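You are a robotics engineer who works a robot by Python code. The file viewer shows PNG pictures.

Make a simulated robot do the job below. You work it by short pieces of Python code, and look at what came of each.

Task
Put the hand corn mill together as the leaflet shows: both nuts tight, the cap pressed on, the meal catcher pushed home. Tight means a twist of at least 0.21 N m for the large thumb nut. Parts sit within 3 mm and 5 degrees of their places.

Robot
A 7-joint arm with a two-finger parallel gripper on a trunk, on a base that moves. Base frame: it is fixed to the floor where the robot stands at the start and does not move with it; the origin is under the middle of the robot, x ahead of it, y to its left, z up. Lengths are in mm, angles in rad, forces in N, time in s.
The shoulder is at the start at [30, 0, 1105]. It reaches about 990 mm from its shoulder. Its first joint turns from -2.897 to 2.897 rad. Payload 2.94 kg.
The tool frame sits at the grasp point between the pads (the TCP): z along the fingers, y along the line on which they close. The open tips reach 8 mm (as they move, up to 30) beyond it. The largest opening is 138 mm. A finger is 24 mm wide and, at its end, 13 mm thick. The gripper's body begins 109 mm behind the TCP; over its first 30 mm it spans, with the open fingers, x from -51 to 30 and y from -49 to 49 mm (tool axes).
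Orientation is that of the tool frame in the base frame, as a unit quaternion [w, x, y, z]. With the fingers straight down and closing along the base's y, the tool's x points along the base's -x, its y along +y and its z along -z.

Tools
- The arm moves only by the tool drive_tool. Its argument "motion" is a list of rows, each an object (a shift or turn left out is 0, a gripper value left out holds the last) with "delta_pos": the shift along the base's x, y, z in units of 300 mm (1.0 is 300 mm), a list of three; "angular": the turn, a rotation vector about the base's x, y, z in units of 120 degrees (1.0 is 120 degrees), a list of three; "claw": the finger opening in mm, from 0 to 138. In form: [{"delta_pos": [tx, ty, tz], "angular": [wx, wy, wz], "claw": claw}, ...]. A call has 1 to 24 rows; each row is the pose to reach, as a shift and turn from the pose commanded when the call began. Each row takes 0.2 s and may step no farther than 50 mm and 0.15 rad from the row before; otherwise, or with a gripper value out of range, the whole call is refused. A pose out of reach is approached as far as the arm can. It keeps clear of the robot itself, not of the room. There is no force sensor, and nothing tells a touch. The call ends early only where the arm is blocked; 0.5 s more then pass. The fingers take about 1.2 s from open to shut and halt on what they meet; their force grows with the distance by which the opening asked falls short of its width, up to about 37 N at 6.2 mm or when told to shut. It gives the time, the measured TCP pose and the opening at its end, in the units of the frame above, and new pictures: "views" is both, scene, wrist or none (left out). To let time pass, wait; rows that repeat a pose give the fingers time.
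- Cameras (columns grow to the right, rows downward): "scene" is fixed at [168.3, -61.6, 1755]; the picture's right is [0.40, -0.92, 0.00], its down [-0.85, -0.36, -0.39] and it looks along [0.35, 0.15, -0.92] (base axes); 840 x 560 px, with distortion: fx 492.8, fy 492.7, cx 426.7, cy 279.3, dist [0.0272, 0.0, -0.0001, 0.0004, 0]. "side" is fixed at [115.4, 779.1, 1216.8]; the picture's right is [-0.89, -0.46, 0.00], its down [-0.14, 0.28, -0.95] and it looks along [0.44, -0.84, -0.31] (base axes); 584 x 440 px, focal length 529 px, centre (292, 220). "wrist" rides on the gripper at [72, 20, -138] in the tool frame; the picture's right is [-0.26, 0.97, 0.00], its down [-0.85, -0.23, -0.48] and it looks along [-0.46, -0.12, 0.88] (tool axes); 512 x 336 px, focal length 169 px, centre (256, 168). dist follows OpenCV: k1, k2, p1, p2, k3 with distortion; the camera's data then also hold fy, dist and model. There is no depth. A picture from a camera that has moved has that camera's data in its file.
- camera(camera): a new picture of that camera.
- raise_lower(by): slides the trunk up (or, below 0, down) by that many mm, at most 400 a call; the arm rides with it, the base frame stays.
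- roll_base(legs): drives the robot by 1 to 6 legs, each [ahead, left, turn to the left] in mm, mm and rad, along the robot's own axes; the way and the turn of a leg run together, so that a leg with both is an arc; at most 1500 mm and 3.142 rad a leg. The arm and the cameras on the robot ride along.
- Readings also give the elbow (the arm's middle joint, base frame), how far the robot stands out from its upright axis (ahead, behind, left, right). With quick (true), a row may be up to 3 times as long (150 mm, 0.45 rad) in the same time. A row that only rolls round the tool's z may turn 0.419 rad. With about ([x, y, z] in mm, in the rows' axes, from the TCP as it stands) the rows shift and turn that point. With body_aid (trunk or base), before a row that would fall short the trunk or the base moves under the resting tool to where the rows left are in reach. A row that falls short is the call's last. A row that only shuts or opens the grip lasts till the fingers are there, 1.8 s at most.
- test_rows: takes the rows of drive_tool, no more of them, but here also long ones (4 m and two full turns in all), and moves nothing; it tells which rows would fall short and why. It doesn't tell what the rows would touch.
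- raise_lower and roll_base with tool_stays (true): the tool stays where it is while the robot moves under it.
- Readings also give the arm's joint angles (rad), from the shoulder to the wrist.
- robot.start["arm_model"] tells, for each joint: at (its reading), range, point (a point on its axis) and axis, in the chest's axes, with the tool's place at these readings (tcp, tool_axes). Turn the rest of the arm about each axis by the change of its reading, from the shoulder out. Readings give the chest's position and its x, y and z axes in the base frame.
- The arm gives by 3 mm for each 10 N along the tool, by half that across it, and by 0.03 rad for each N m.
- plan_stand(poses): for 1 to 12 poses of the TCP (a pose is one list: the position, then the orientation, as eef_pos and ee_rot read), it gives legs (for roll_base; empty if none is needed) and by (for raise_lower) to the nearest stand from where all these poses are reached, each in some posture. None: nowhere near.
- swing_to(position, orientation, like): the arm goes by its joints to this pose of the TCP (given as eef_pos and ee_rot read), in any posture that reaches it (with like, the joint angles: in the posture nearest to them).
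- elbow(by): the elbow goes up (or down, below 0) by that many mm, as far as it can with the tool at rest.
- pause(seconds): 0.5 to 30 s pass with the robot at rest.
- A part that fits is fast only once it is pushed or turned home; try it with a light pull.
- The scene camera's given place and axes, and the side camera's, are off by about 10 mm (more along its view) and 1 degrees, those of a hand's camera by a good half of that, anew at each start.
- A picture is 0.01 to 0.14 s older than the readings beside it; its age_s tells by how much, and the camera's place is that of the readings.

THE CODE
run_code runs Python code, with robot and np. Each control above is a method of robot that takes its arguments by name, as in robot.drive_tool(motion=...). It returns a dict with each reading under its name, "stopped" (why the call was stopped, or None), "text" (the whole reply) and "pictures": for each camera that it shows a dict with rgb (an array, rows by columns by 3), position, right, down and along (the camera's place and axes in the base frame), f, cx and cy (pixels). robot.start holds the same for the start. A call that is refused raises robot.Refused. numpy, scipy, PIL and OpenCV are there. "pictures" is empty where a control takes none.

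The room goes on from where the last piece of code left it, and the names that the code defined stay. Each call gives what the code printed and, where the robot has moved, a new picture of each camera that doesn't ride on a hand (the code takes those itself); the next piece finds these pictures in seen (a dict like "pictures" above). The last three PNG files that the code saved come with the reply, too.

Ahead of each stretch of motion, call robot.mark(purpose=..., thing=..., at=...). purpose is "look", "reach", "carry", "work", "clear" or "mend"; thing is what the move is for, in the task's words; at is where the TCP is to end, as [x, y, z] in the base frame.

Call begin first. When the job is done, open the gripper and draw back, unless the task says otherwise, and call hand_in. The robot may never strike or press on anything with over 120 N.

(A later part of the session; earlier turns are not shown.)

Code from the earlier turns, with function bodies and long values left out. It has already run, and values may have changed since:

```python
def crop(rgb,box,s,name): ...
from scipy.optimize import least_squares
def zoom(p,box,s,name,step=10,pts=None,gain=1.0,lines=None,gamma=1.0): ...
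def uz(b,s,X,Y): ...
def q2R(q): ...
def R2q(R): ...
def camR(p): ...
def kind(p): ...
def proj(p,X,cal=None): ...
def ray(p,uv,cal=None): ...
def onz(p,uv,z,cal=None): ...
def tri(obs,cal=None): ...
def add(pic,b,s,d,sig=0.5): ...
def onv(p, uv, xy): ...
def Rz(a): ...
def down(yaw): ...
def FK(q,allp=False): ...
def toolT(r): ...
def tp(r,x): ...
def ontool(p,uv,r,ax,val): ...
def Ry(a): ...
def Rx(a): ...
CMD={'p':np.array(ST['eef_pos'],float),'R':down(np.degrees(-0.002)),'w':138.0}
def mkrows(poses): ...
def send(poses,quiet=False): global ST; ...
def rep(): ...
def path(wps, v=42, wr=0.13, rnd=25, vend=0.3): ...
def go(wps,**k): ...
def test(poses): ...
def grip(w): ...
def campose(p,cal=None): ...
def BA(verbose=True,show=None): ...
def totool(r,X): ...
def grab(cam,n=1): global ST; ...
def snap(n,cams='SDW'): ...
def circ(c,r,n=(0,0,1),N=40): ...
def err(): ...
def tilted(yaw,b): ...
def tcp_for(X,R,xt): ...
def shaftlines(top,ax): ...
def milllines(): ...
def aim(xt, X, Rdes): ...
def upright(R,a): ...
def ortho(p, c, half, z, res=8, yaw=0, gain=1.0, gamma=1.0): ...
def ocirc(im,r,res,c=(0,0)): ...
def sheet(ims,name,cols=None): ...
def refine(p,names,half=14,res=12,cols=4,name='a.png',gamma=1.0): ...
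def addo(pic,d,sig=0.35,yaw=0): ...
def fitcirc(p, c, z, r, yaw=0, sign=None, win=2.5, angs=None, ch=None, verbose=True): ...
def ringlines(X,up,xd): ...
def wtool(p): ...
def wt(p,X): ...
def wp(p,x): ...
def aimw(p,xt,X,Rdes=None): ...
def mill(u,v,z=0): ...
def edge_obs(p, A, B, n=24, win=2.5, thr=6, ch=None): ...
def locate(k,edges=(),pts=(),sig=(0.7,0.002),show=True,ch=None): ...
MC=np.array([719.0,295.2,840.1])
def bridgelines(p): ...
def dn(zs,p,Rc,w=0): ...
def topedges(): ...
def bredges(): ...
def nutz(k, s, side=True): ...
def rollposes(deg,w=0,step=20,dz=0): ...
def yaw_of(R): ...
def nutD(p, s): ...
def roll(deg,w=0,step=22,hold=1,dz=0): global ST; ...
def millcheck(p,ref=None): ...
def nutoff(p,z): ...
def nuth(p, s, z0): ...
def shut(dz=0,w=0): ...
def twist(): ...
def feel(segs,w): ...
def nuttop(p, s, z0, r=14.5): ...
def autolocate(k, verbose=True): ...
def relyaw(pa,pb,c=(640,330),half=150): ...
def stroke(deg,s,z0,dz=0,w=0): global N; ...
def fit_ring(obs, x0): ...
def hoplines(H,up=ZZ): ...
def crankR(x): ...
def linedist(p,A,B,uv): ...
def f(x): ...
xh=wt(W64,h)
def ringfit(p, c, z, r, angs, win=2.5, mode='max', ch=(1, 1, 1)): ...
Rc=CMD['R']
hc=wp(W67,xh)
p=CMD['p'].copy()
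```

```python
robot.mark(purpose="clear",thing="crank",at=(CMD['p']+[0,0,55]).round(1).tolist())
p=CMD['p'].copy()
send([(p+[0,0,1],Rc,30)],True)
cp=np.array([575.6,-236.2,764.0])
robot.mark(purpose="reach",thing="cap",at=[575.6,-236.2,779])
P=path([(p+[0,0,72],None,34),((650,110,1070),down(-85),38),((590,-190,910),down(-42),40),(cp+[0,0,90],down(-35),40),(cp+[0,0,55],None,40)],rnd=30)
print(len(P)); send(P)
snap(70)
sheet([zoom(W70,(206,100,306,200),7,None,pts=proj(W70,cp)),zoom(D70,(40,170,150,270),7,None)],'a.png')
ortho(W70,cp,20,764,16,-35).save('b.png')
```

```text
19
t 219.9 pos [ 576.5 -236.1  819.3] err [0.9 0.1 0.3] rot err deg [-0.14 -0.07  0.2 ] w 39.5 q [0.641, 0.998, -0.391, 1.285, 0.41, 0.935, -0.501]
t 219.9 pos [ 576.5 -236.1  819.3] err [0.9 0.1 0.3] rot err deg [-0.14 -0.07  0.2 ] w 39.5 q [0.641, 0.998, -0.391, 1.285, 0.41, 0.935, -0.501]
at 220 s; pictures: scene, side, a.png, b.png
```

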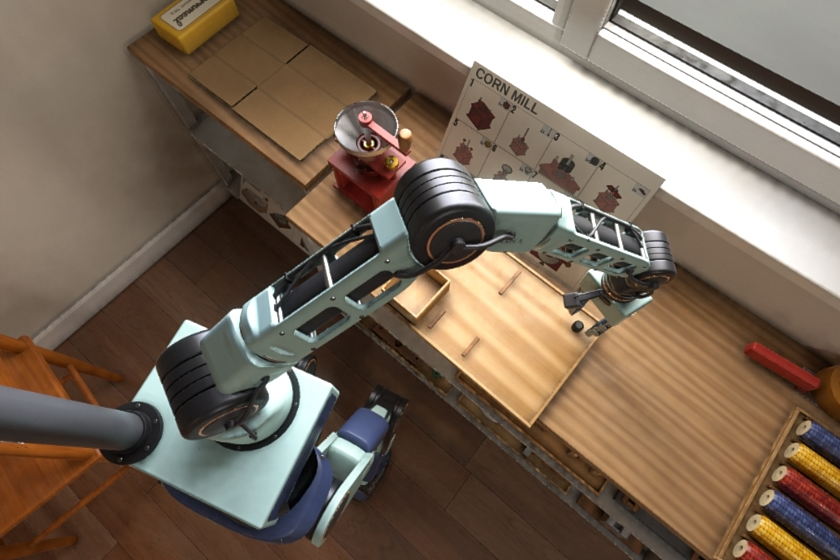

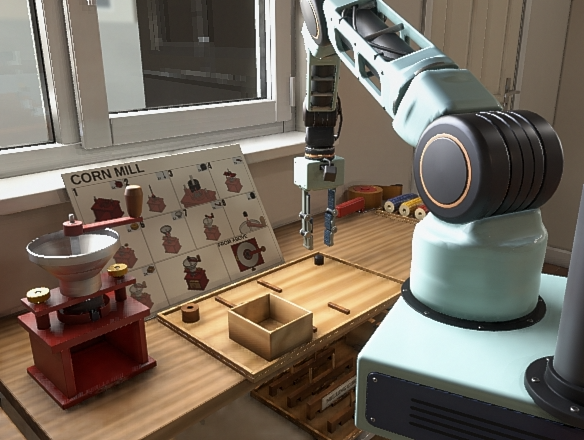

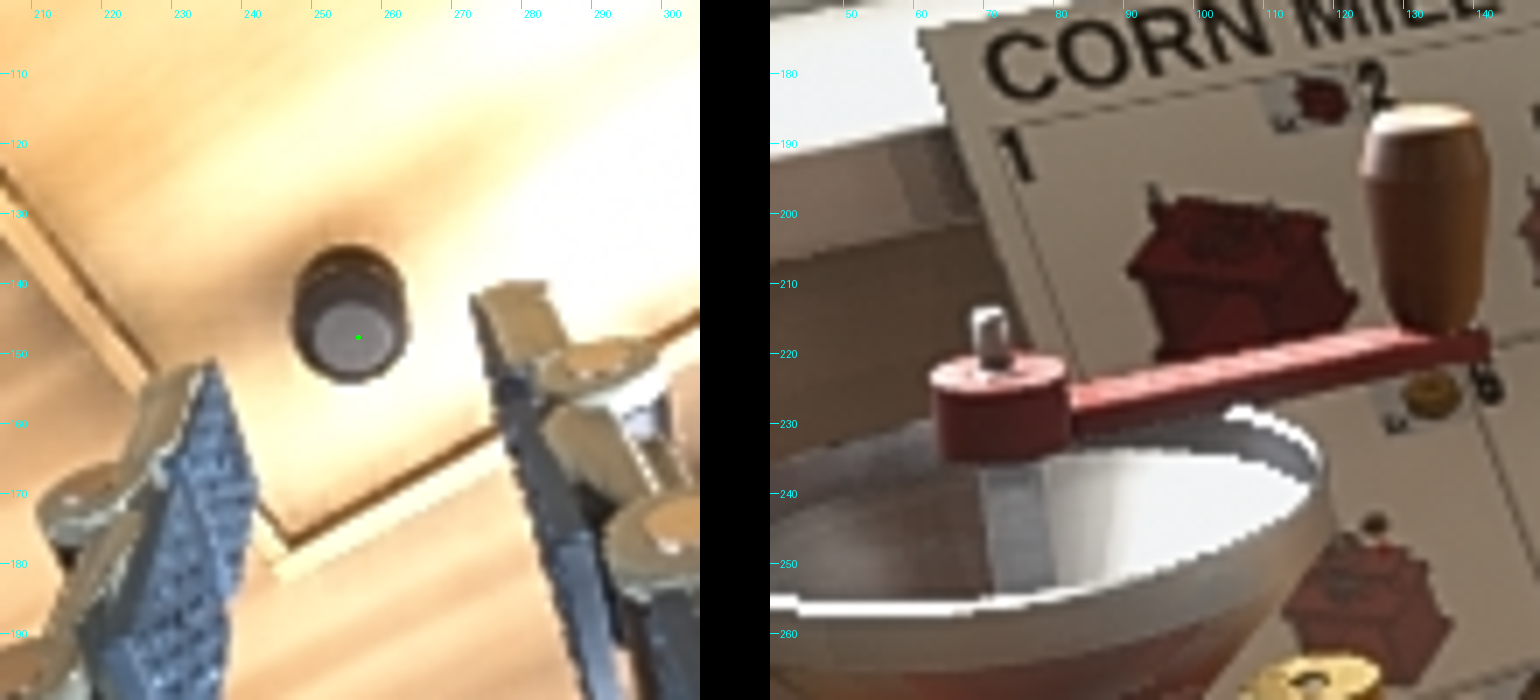

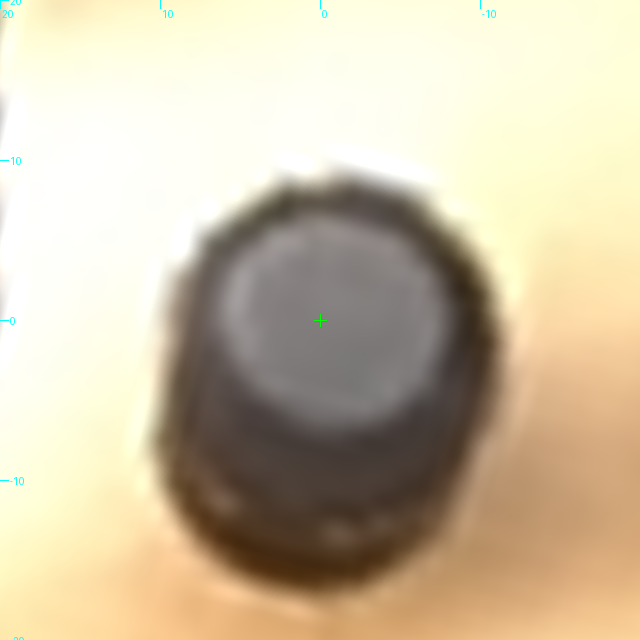

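```python
c1,r1=fitcirc(W70,cp+[-0.5,-0.7,0],764,7,win=1.5,sign=-1)
c2,r2=fitcirc(W70,cp,746.4,10,win=2.5,sign=1,angs=np.arange(-35+180-95,-35+180+65,4))
print(wt(W70,c1),wt(W70,c2))
for z in (762,764,766,768): print(z,onz(W70,proj(W70,c1),z))
L=lambda p:[proj(p,circ(np.array([*cp[:2],z]),r)) for z,r in ((746.4,10),(764,7))]
sheet([zoom(D70,(307,246,331,270),30,None,lines=L(D70),step=5),zoom(S70,(566,315,590,339),30,None,lines=L(S70),step=5)],'a.png')
```

```text
circle [ 575.06 -236.95] r 6.8 rms 0.17
circle [ 574.13 -236.7 ] r 10.77 rms 0.07
[ 0.02886024 -0.87509467 54.75176528] [ 0.931854   -1.19795275 72.35175262]
762 [ 575.5822104  -237.56684512  762.        ]
764 [ 575.05658419 -236.95459629  764.        ]
766 [ 574.53095797 -236.34234746  766.        ]
768 [ 574.00533175 -235.73009863  768.        ]
at 220 s; pictures: a.png
```

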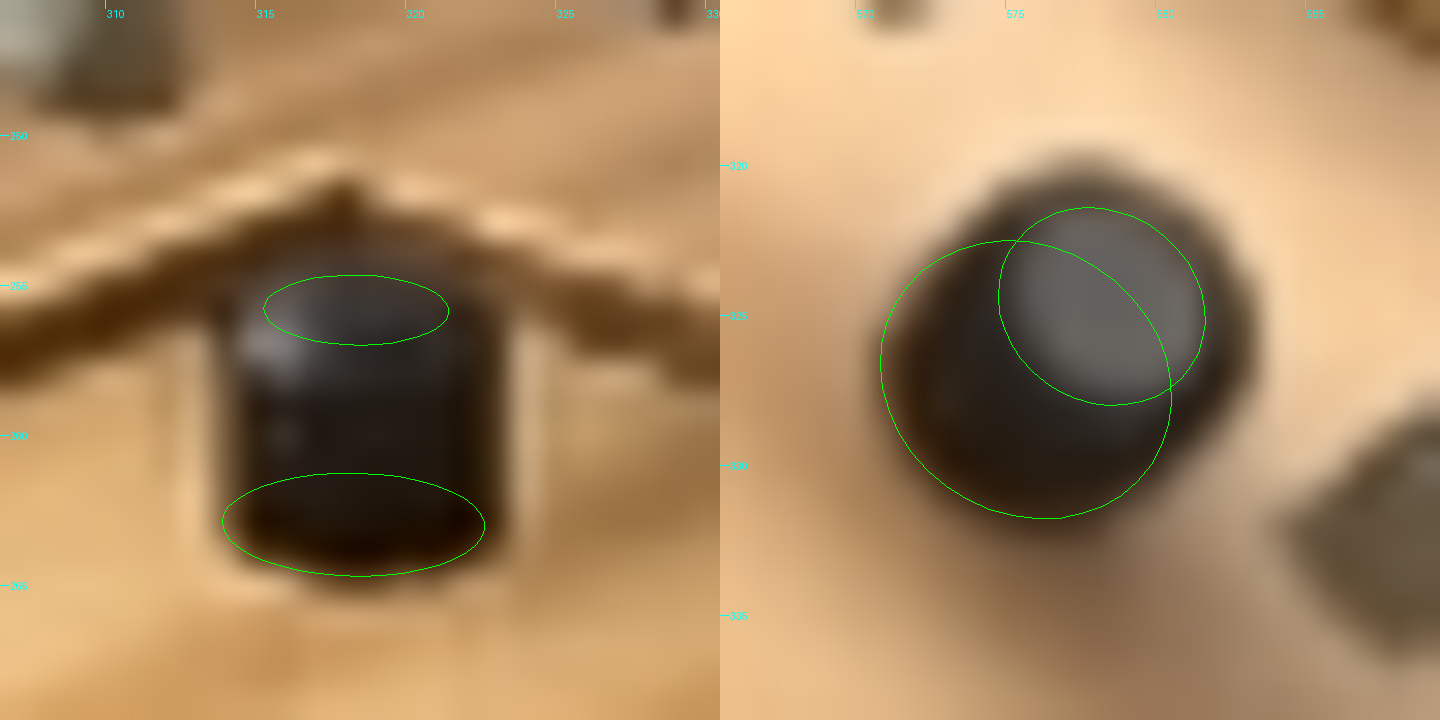

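```python
tg=np.array([CMD['p'][0]-1.0,CMD['p'][1]-0.5,778.6])
P=path([(tg,None,34)],v=25)
send(P+[(tg,CMD['R'],0)])
snap(71)
c1,r1=fitcirc(W71,np.array([574.8,-236.5,766]),766,7,win=2,sign=-1); print(wt(W71,c1))
sheet([zoom(W71,(221,120,291,190),10,None),zoom(D71,(295,230,342,277),15,None)],'a.png')
```

```text
t 221.7 pos [ 576.3 -236.6  778. ] err [ 1.7  0.1 -0.6] rot err deg [0.  0.  0.2] w 21.6 q [0.656, 1.07, -0.368, 1.267, 0.422, 0.881, -0.508]
t 221.7 pos [ 576.3 -236.6  778. ] err [ 1.7  0.1 -0.6] rot err deg [0.  0.  0.2] w 21.6 q [0.656, 1.07, -0.368, 1.267, 0.422, 0.881, -0.508]
circle [ 575.59 -236.48] r 6.8 rms 0.17
[ 0.34586626  0.31790701 14.16727891]
at 222 s; pictures: scene, side, a.png
```

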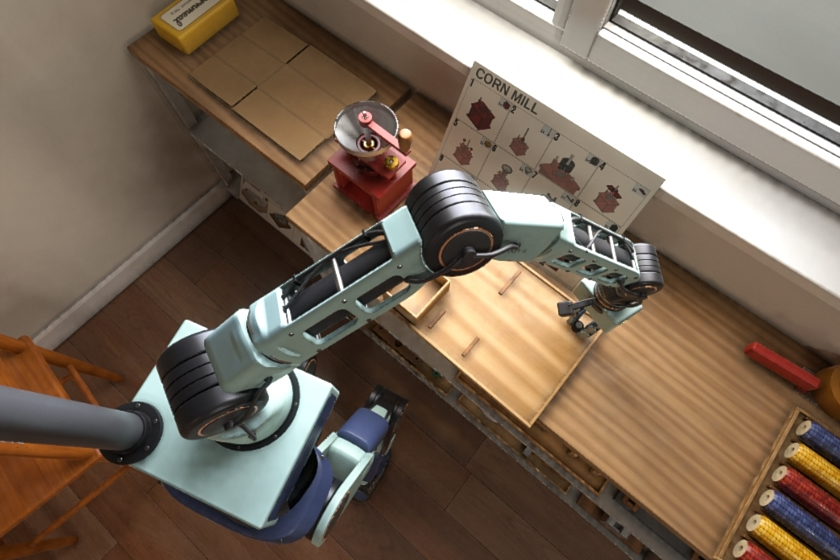

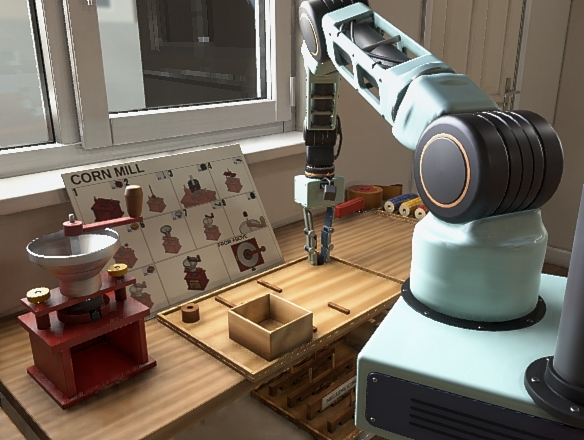

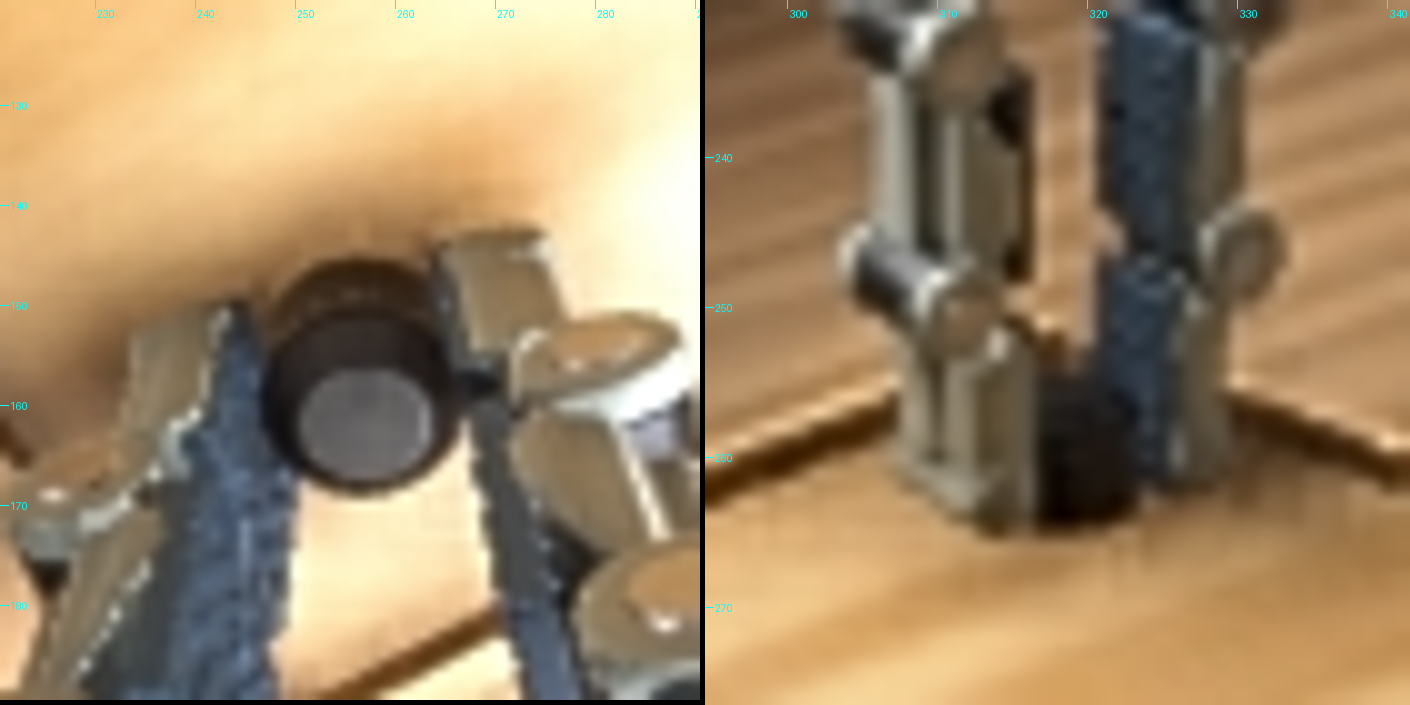

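```python
xc=np.array([0.35,0.3,32.8])  # cap's lower rim centre in the tool
Rf=down(-35)
pin=np.array([718.6,294.4,994.2])
hv=pin+[0,0,10]-Rf@xc
robot.mark(purpose="carry",thing="cap",at=(hv-[0,0,22]).round(1).tolist())
P=path([(CMD['p']+[0,0,60],None,0),((590,-120,950),None,0),((635,150,1078),None,0),(hv+[-8,-10,28],None,0),(hv,Rf,0)],v=38,rnd=40)
print(len(P)); send(P)
snap(72)
cb=wp(W72,xc); print(cb)
print('rim',ringfit(W72,MC,954,61,np.arange(15,275,3),3))
sheet([zoom(W72,(221,110,291,180),10,None,pts=proj(W72,pin)),zoom(D72,(46,190,93,237),15,None,lines=[proj(D72,circ(cb,11)),proj(D72,circ(pin,3.5))])],'a.png')
zoom(S72,(345,90,395,140),16,'b.png',lines=[proj(S72,circ(cb,11)),proj(S72,circ(pin,3.5))])
```

```text
21
t 226.3 pos [ 719.7  295.3 1039.5] err [1.  1.3 2.5] rot err deg [-0.11  0.03  0.2 ] w 21.6 q [-0.344, 0.518, -0.321, 1.436, 0.169, 1.213, 0.613]
t 226.3 pos [ 719.7  295.3 1039.5] err [1.  1.3 2.5] rot err deg [-0.11  0.03  0.2 ] w 21.6 q [-0.344, 0.518, -0.321, 1.436, 0.169, 1.213, 0.613]
[ 718.30285136  295.19338845 1005.55373674]
rim (array([717.84, 294.72,  60.81]), 76, np.float64(0.26))
at 226 s; pictures: scene, side, a.png, b.png
```

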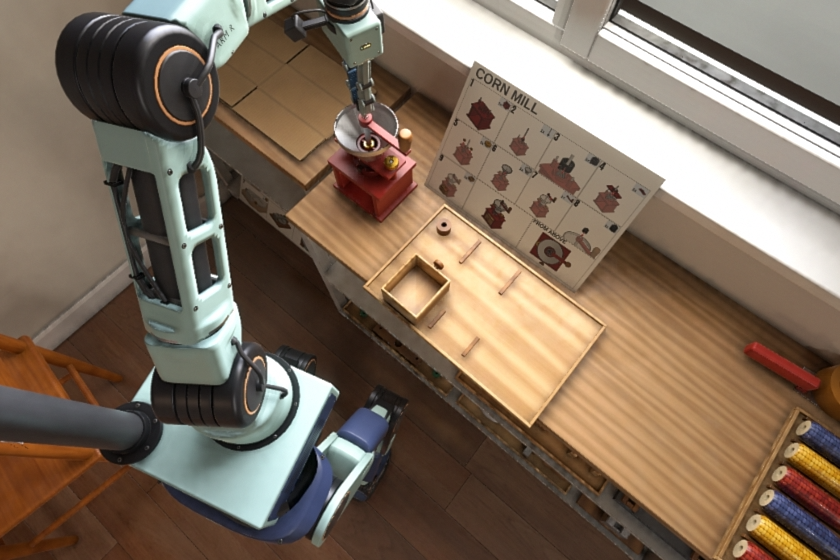

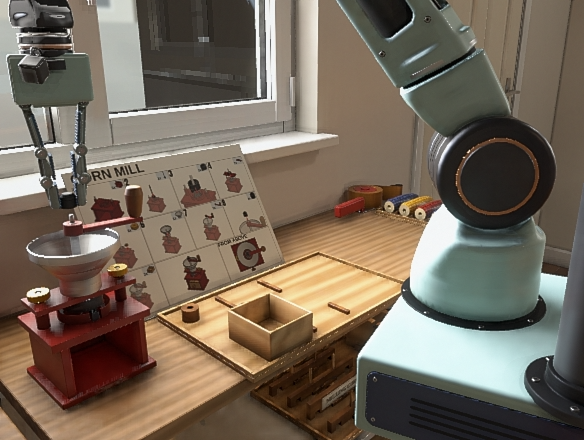

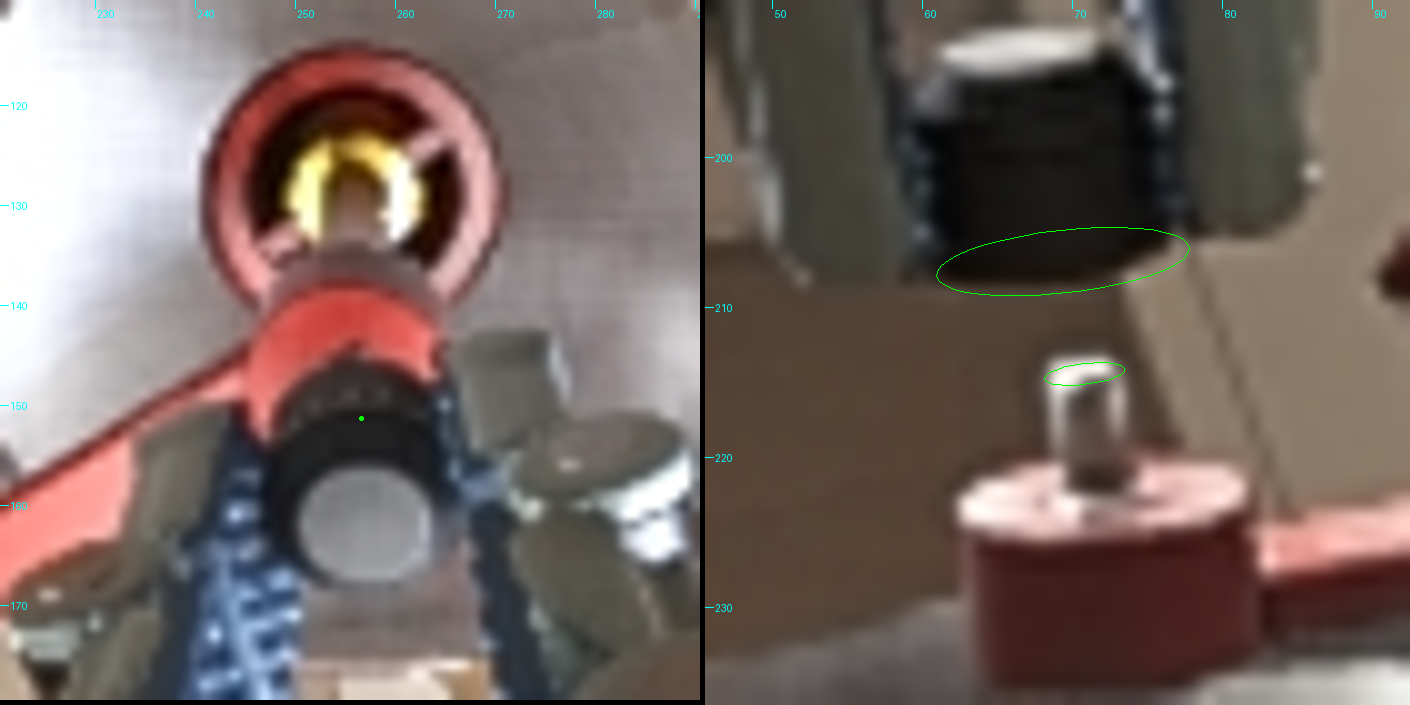

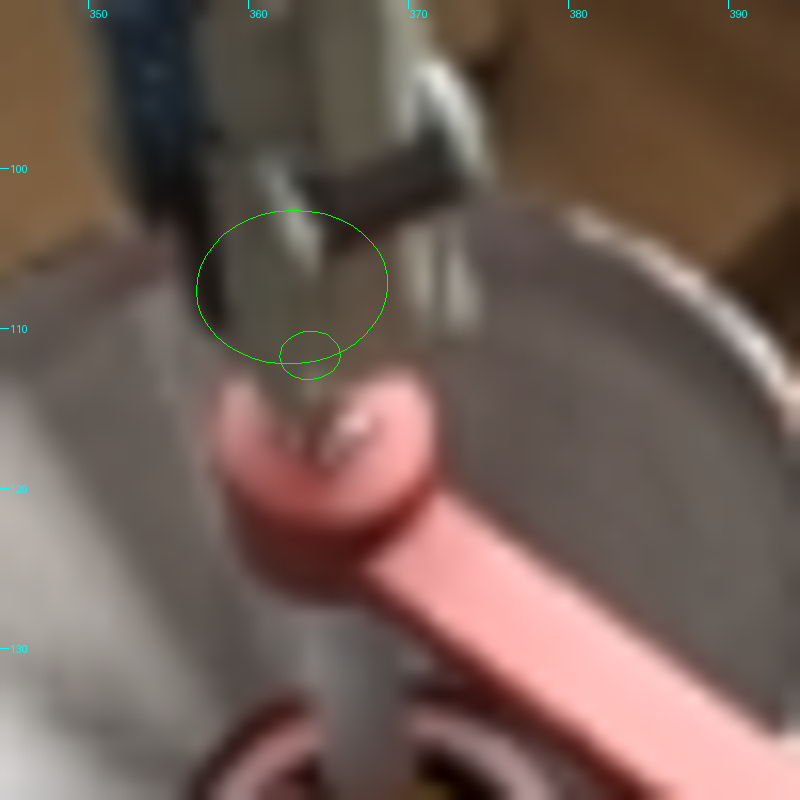

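```python
zoom(S70,(352,104,378,130),30,'a.png',lines=[proj(S70,circ(pin,3.5)),proj(S70,circ(pin-[0,0,13],13))],step=2)
hb,r=fitcirc(W72,pin,981,13,win=2,angs=np.arange(-35+180-75,-35+180+60,3),ch=(1,-1.3,0))
print('hub in W72',hb,r,'cap',cb)
# side: where the pin's top and the cap's top lie across the view
def across(p,uv,X):
    d=np.array(X)-np.array(p['position']); d[2]=0; d/=np.linalg.norm(d); n=np.array([-d[1],d[0],0])
    s=least_squares(lambda x:proj(p,np.array(X)+n*x[0]+[0,0,x[1]])-uv,[0,0]); return s.x.round(2),n.round(2)
def cen(p,box,thr):
    a=p['rgb'][box[1]:box[3],box[0]:box[2]].astype(float).mean(2); w=np.clip(a-thr,0,None); Y,X=np.mgrid[box[1]:box[3],box[0]:box[2]]
    return np.array([(X*w).sum(),(Y*w).sum()])/w.sum()
print(across(D72,(70.6,214.0),pin),across(D72,(66.5,193.0),pin+[0,0,30]),across(D72,(68.3,206),pin+[0,0,12]))
print(across(D72,(72.1,222.9),pin-[0,0,13]))
```

```text
circle [718.39 291.8 ] r 14.24 rms 0.24
hub in W72 [718.38509445 291.80022011 981.        ] 14.243376421042488 cap [ 718.30285136  295.19338845 1005.55373674]
(array([0.22, 0.67]), array([0.63, 0.78, 0.  ])) (array([1.63, 1.56]), array([0.63, 0.78, 0.  ])) (array([1.71, 0.66]), array([0.63, 0.78, 0.  ]))
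(array([-0.09,  0.36]), array([0.63, 0.78, 0.  ]))
at 226 s; pictures: a.png
```

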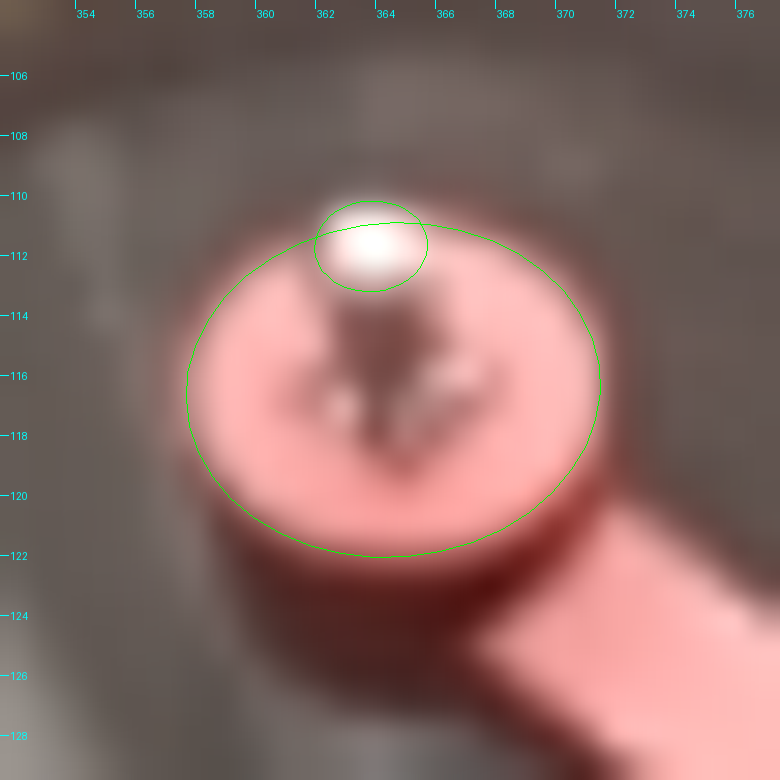

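```python
p=CMD['p']+[-1.2,-1.1,0]; Rc=CMD['R']
dn([3,7,9.5],p,Rc)
snap(73)
cb=wp(W73,xc); rm=ringfit(W73,MC,954,61,np.arange(15,275,3),3); print(rm, 'cap true',cb[:2]-rm[0][:2]+[719.0,295.2],cb[2])
c=cen(D73,(58,195,76,204),120); print(c,across(D73,c,pin+[0,0,22]), across(D72,cen(D72,(58,189,76,198),120),pin+[0,0,30]))
sheet([zoom(W73,(221,110,291,180),10,None,pts=proj(W73,pin)),zoom(D73,(46,190,93,237),15,None)],'a.png')
```

```text
t 227.4 pos [ 717.1  293.  1029.2] err [-0.4  0.1  1.7] rot err deg [0.  0.  0.2] w 21.6 q [-0.34, 0.52, -0.319, 1.463, 0.171, 1.185, 0.606]
t 227.4 pos [ 717.1  293.  1029.2] err [-0.4  0.1  1.7] rot err deg [0.  0.  0.2] w 21.6 q [-0.34, 0.52, -0.319, 1.463, 0.171, 1.185, 0.606]
(array([717.94, 295.87,  60.83]), 74, np.float64(0.37)) cap true [717.47886843 293.15785865] 995.7872858508808
[ 69.61557087 199.27342149] (array([-1.21,  0.13]), array([0.63, 0.78, 0.  ])) (array([0.06, 2.25]), array([0.63, 0.78, 0.  ]))
at 227 s; pictures: scene, side, a.png
```

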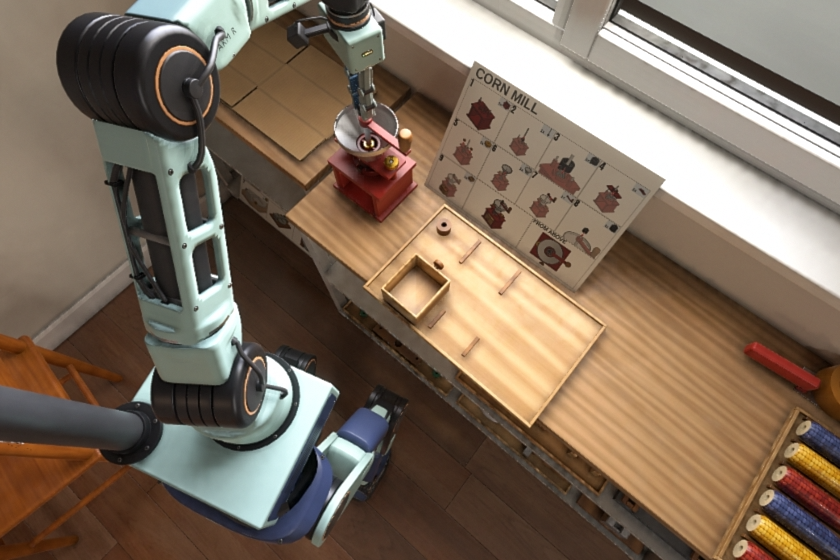

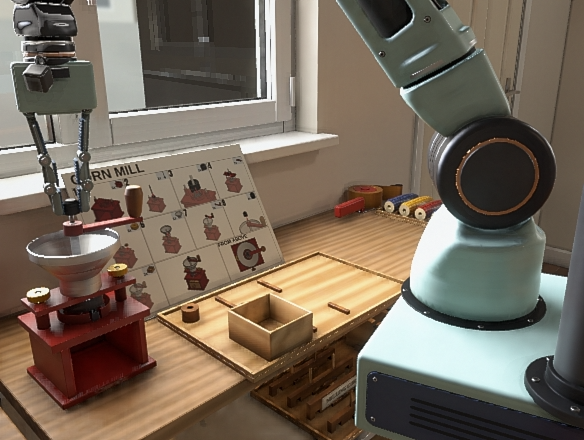

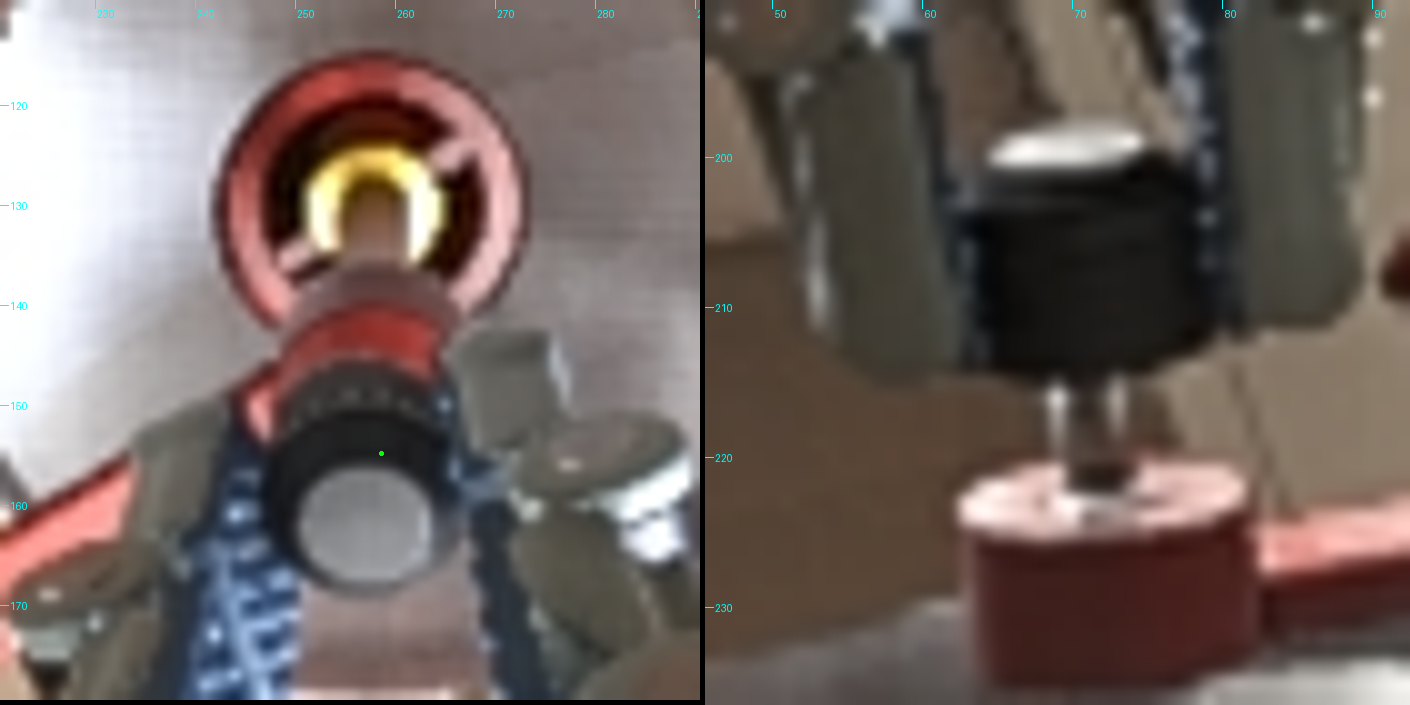

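```python
p=CMD['p']+[1.0,1.1,0]
dn([0.7,2],p,Rc)
snap(74)
cb=wp(W74,xc); rm=ringfit(W74,MC,954,61,np.arange(15,275,3),3); print(rm, 'cap true',cb[:2]-rm[0][:2]+[719.0,295.2],cb[2])
c=cen(D74,(62,197,75,205),150); print(c,across(D74,c,pin+[0,0,20]))
sheet([zoom(W74,(221,110,291,180),10,None,pts=proj(W74,pin)),zoom(D74,(46,190,93,237),15,None)],'a.png')
```

```text
t 228.1 pos [ 718.9  293.3 1027.1] err [ 0.4 -0.7  1.6] rot err deg [-0.11  0.03  0.2 ] w 21.6 q [-0.34, 0.527, -0.319, 1.463, 0.173, 1.18, 0.606]
t 228.1 pos [ 718.9  293.3 1027.1] err [ 0.4 -0.7  1.6] rot err deg [-0.11  0.03  0.2 ] w 21.6 q [-0.34, 0.527, -0.319, 1.463, 0.173, 1.18, 0.606]
(array([718.74, 294.92,  61.12]), 73, np.float64(0.21)) cap true [718.60681698 294.0386032 ] 993.0572749985647
[ 69.54957806 201.54289733] (array([-0.72, -1.12]), array([0.63, 0.78, 0.  ]))
at 228 s; pictures: scene, side, a.png
```

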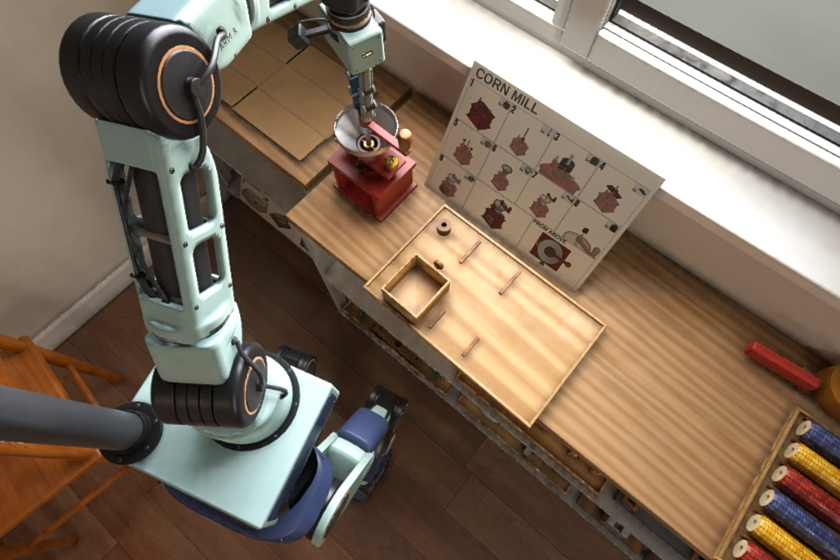

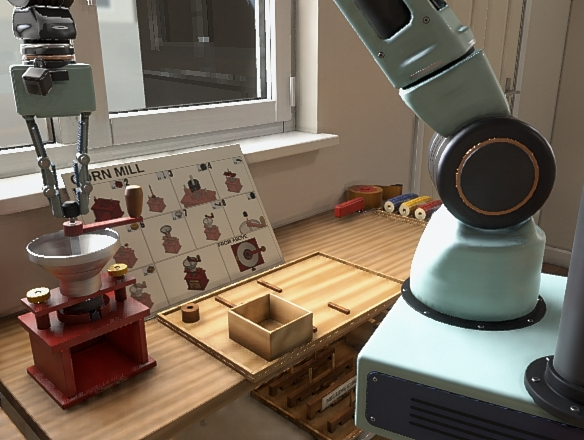

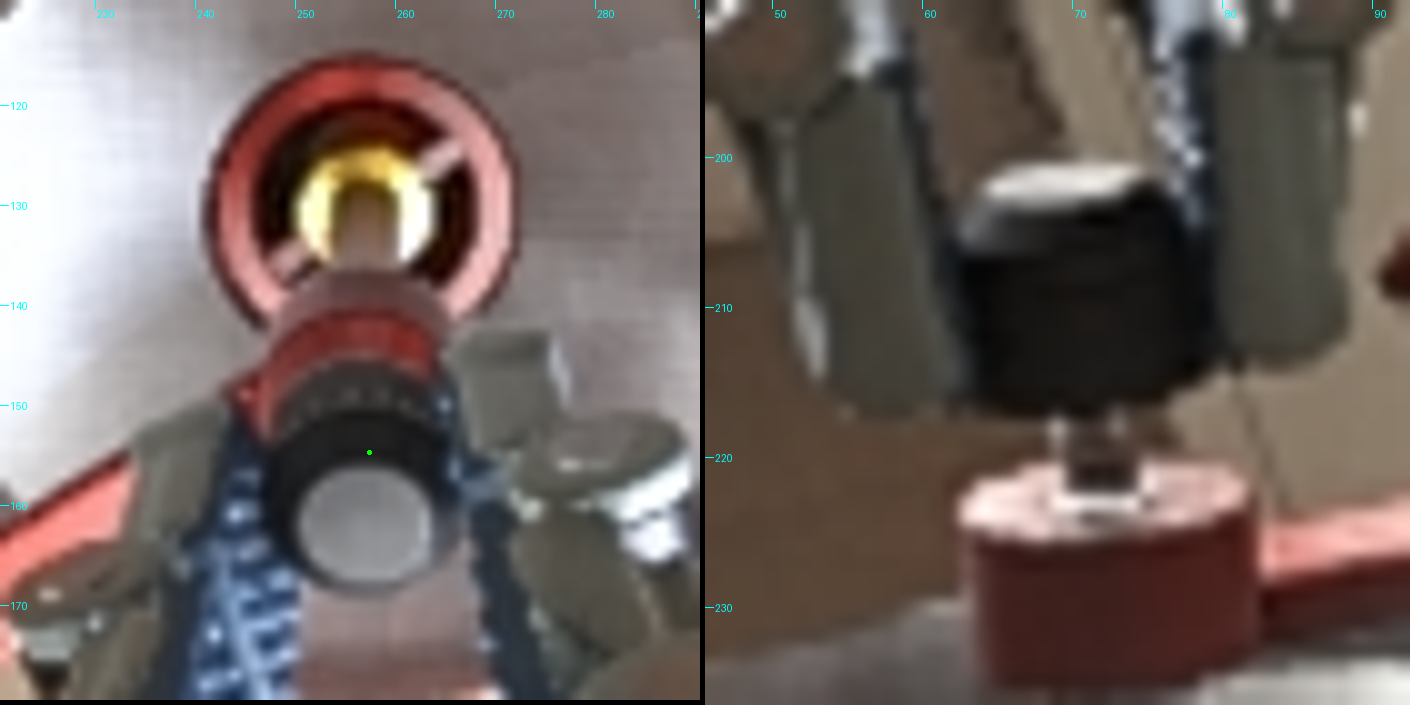

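```python
robot.mark(purpose="work",thing="cap, pressed home on the shaft",at=(CMD['p']-[0,0,13]).round(1).tolist())
p=CMD['p']+[0.2,0.4,0]
dn([1.5,3.5,6,8,10],p,Rc)
snap(75)
c=cen(D75,(62,200,77,212),150); print(c,across(D75,c,pin+[0,0,10]))
sheet([zoom(W75,(221,110,291,180),10,None,pts=proj(W75,pin)),zoom(D75,(46,190,93,237),15,None)],'a.png')
```

```text
t 229.4 pos [ 719.8  294.4 1015.2] err [ 1.1  0.  -0.3] rot err deg [0.  0.  0.2] w 21.6 q [-0.34, 0.539, -0.316, 1.475, 0.175, 1.155, 0.604]
t 229.4 pos [ 719.8  294.4 1015.2] err [ 1.1  0.  -0.3] rot err deg [0.  0.  0.2] w 21.6 q [-0.34, 0.539, -0.316, 1.475, 0.175, 1.155, 0.604]
[ 69.69846678 208.53094832] (array([ 0.37, -1.23]), array([0.63, 0.78, 0.  ]))
at 229 s; pictures: scene, side, a.png
```

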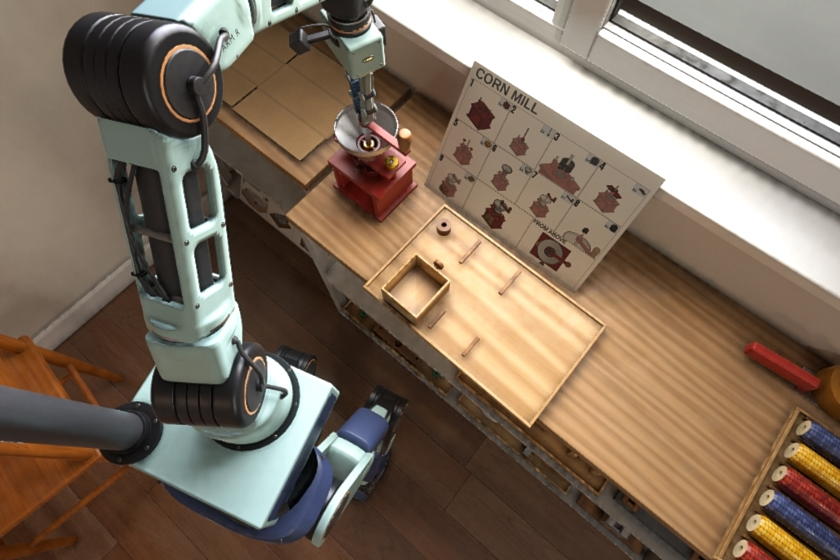

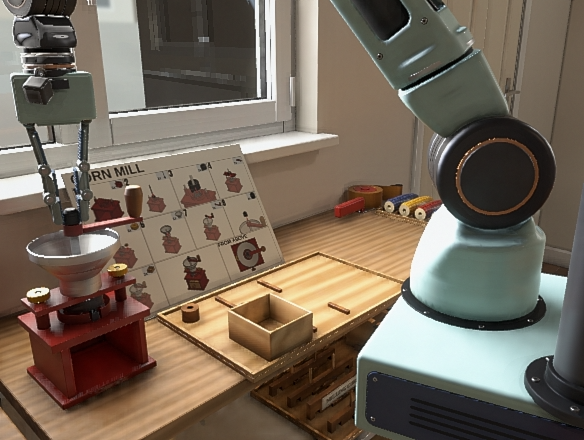

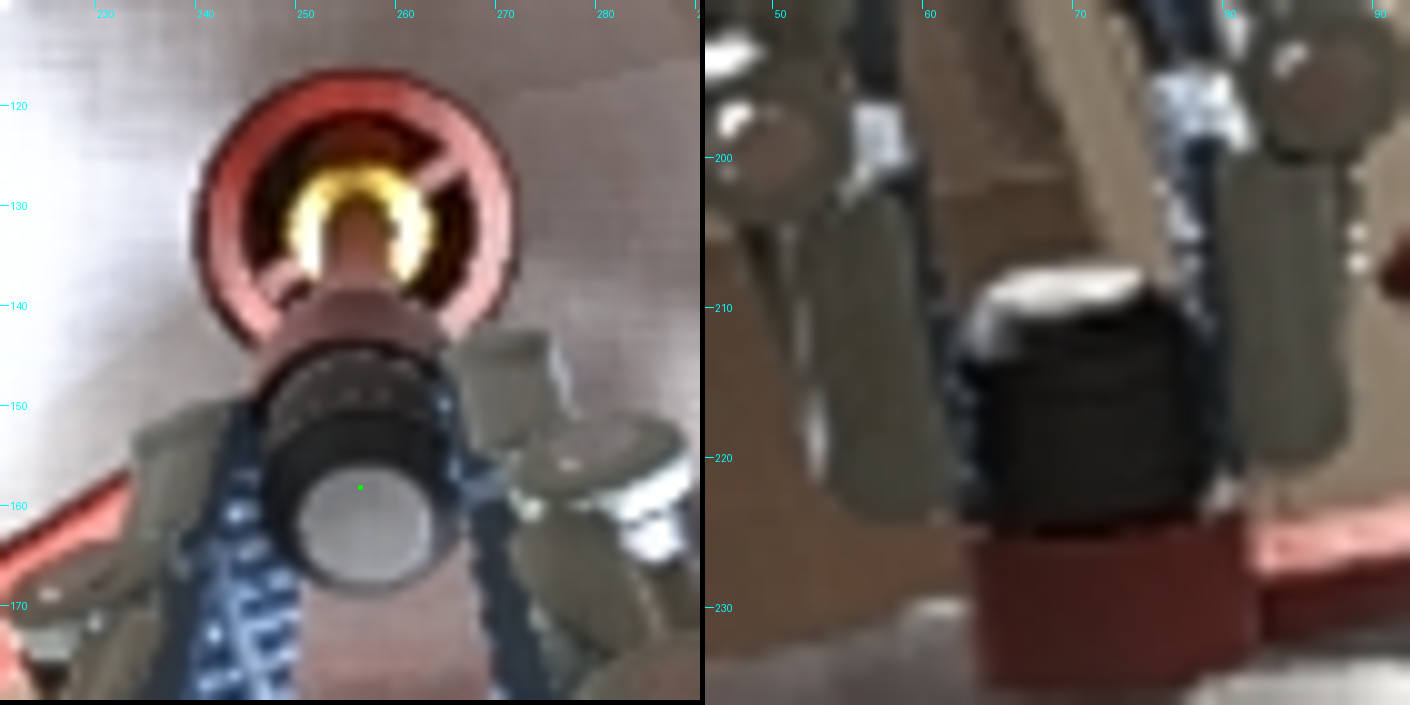

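```python
p=CMD['p'].copy(); pc0=p.copy()
dn([2,4,6,8,9.5],p,Rc)
snap(76)
c=cen(D76,(62,203,77,215),150); print(c,across(D76,c,pin+[0,0,10]))
print(millcheck(D76))
sheet([zoom(W76,(221,110,291,180),10,None,pts=proj(W76,pin)),zoom(D76,(46,190,93,237),15,None)],'a.png')
```

```text
t 230.5 pos [ 719.4  294.6 1013.9] err [0.7 0.2 7.9] rot err deg [ 0.04 -0.25  0.2 ] w 21.6 q [-0.34, 0.541, -0.314, 1.477, 0.176, 1.148, 0.604]
t 230.5 pos [ 719.4  294.6 1013.9] err [0.7 0.2 7.9] rot err deg [ 0.04 -0.25  0.2 ] w 21.6 q [-0.34, 0.541, -0.314, 1.477, 0.176, 1.148, 0.604]
[ 69.14533539 209.29105628] (array([ 1.22, -2.24]), array([0.63, 0.78, 0.  ]))
[[-0.0, -0.05999999865889549], [-0.07999999821186066, 0.23000000417232513]]
at 231 s; pictures: scene, side, a.png
```

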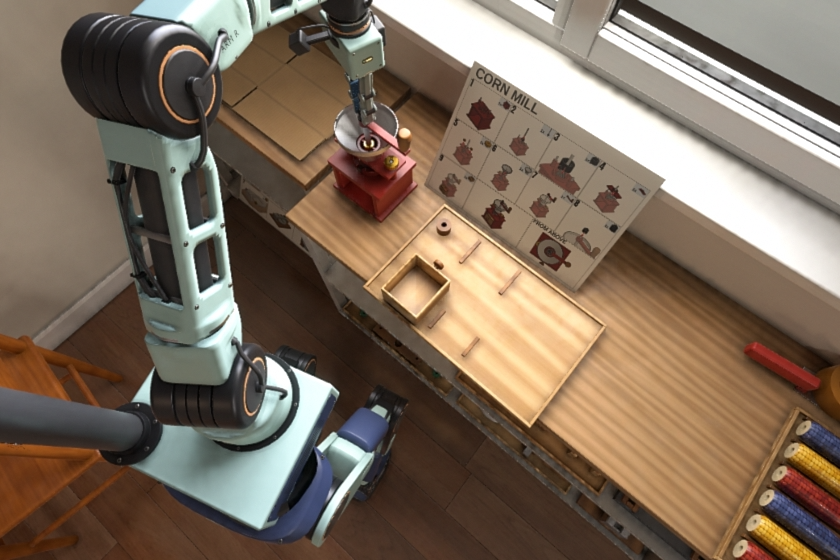

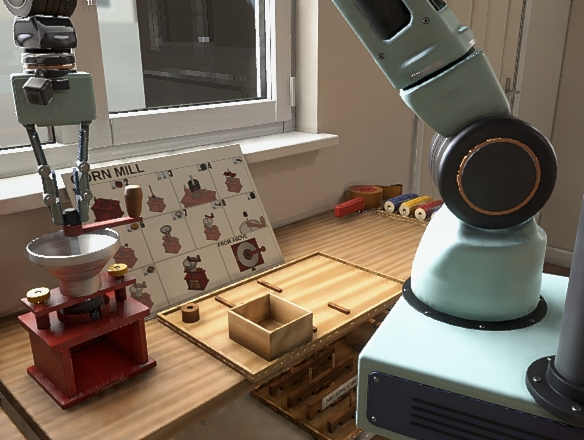

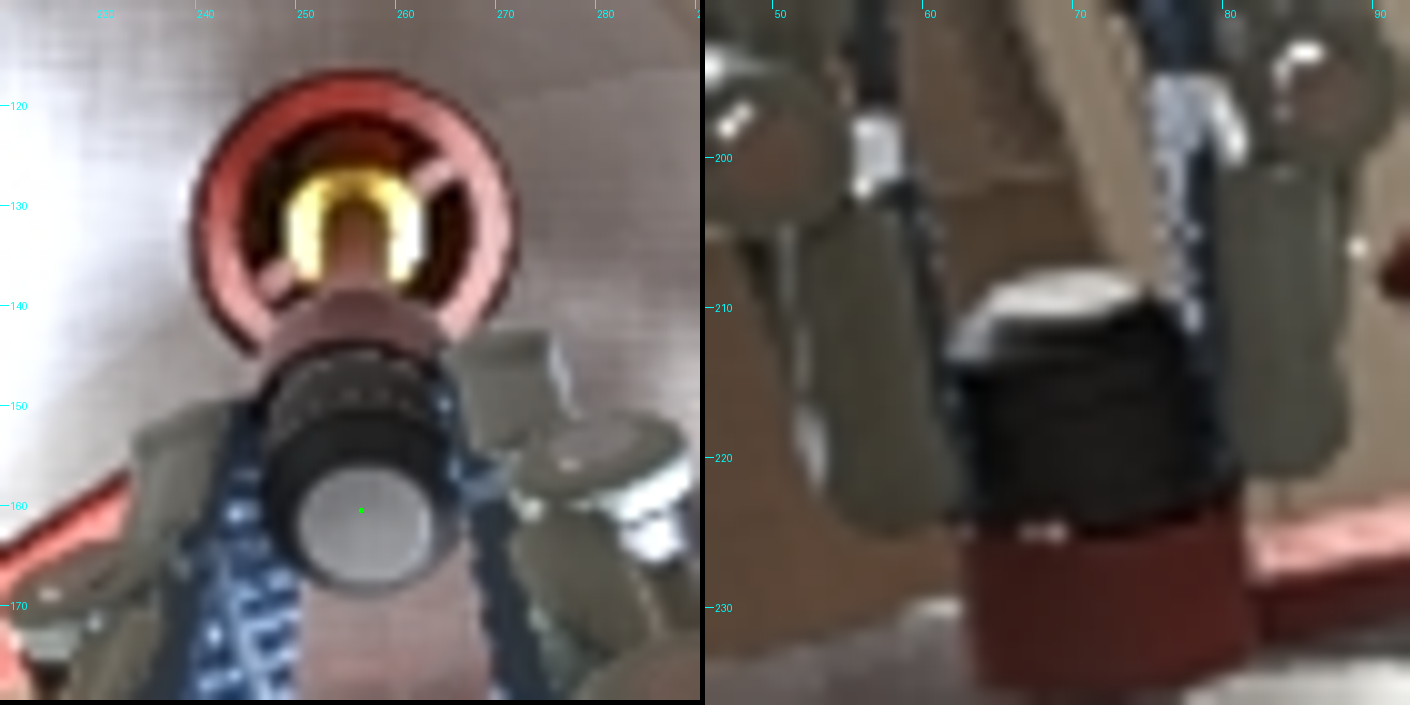

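```python
dn([11,12.5,12.5],pc0,Rc)
snap(77,'DW')
c=cen(D77,(62,203,77,215),150); print(c,across(D77,c,pin+[0,0,10]))
dn([8,3,0,-2,-2.8],pc0,Rc)
snap(78)
c=cen(D78,(62,200,77,215),150); print(c,across(D78,c,pin+[0,0,10]))
sheet([zoom(D77,(46,190,93,247),14,None),zoom(D78,(46,190,93,247),14,None)],'a.png')
sheet([zoom(W77,(221,110,291,180),10,None),zoom(W78,(221,110,291,180),10,None)],'b.png')
```

```text
t 231.3 pos [ 719.   294.7 1013.9] err [ 0.3  0.3 10.9] rot err deg [-0.06 -0.58  0.09] w 21.6 q [-0.34, 0.539, -0.314, 1.48, 0.175, 1.143, 0.606]
t 231.3 pos [ 719.   294.7 1013.9] err [ 0.3  0.3 10.9] rot err deg [-0.06 -0.58  0.09] w 21.6 q [-0.34, 0.539, -0.314, 1.48, 0.175, 1.143, 0.606]
[ 69.30309735 209.31415929] (array([ 1.03, -2.3 ]), array([0.63, 0.78, 0.  ]))
t 232.7 pos [ 720.4  294.4 1017.5] err [ 1.7  0.  -0.8] rot err deg [-0.03 -0.11  0.2 ] w 21.6 q [-0.34, 0.536, -0.314, 1.473, 0.171, 1.159, 0.607]
t 232.7 pos [ 720.4  294.4 1017.5] err [ 1.7  0.  -0.8] rot err deg [-0.03 -0.11  0.2 ] w 21.6 q [-0.34, 0.536, -0.314, 1.473, 0.171, 1.159, 0.607]
[ 68.06062603 207.54069193] (array([2.3 , 0.47]), array([0.63, 0.78, 0.  ]))
at 233 s; pictures: scene, side, a.png, b.png
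```

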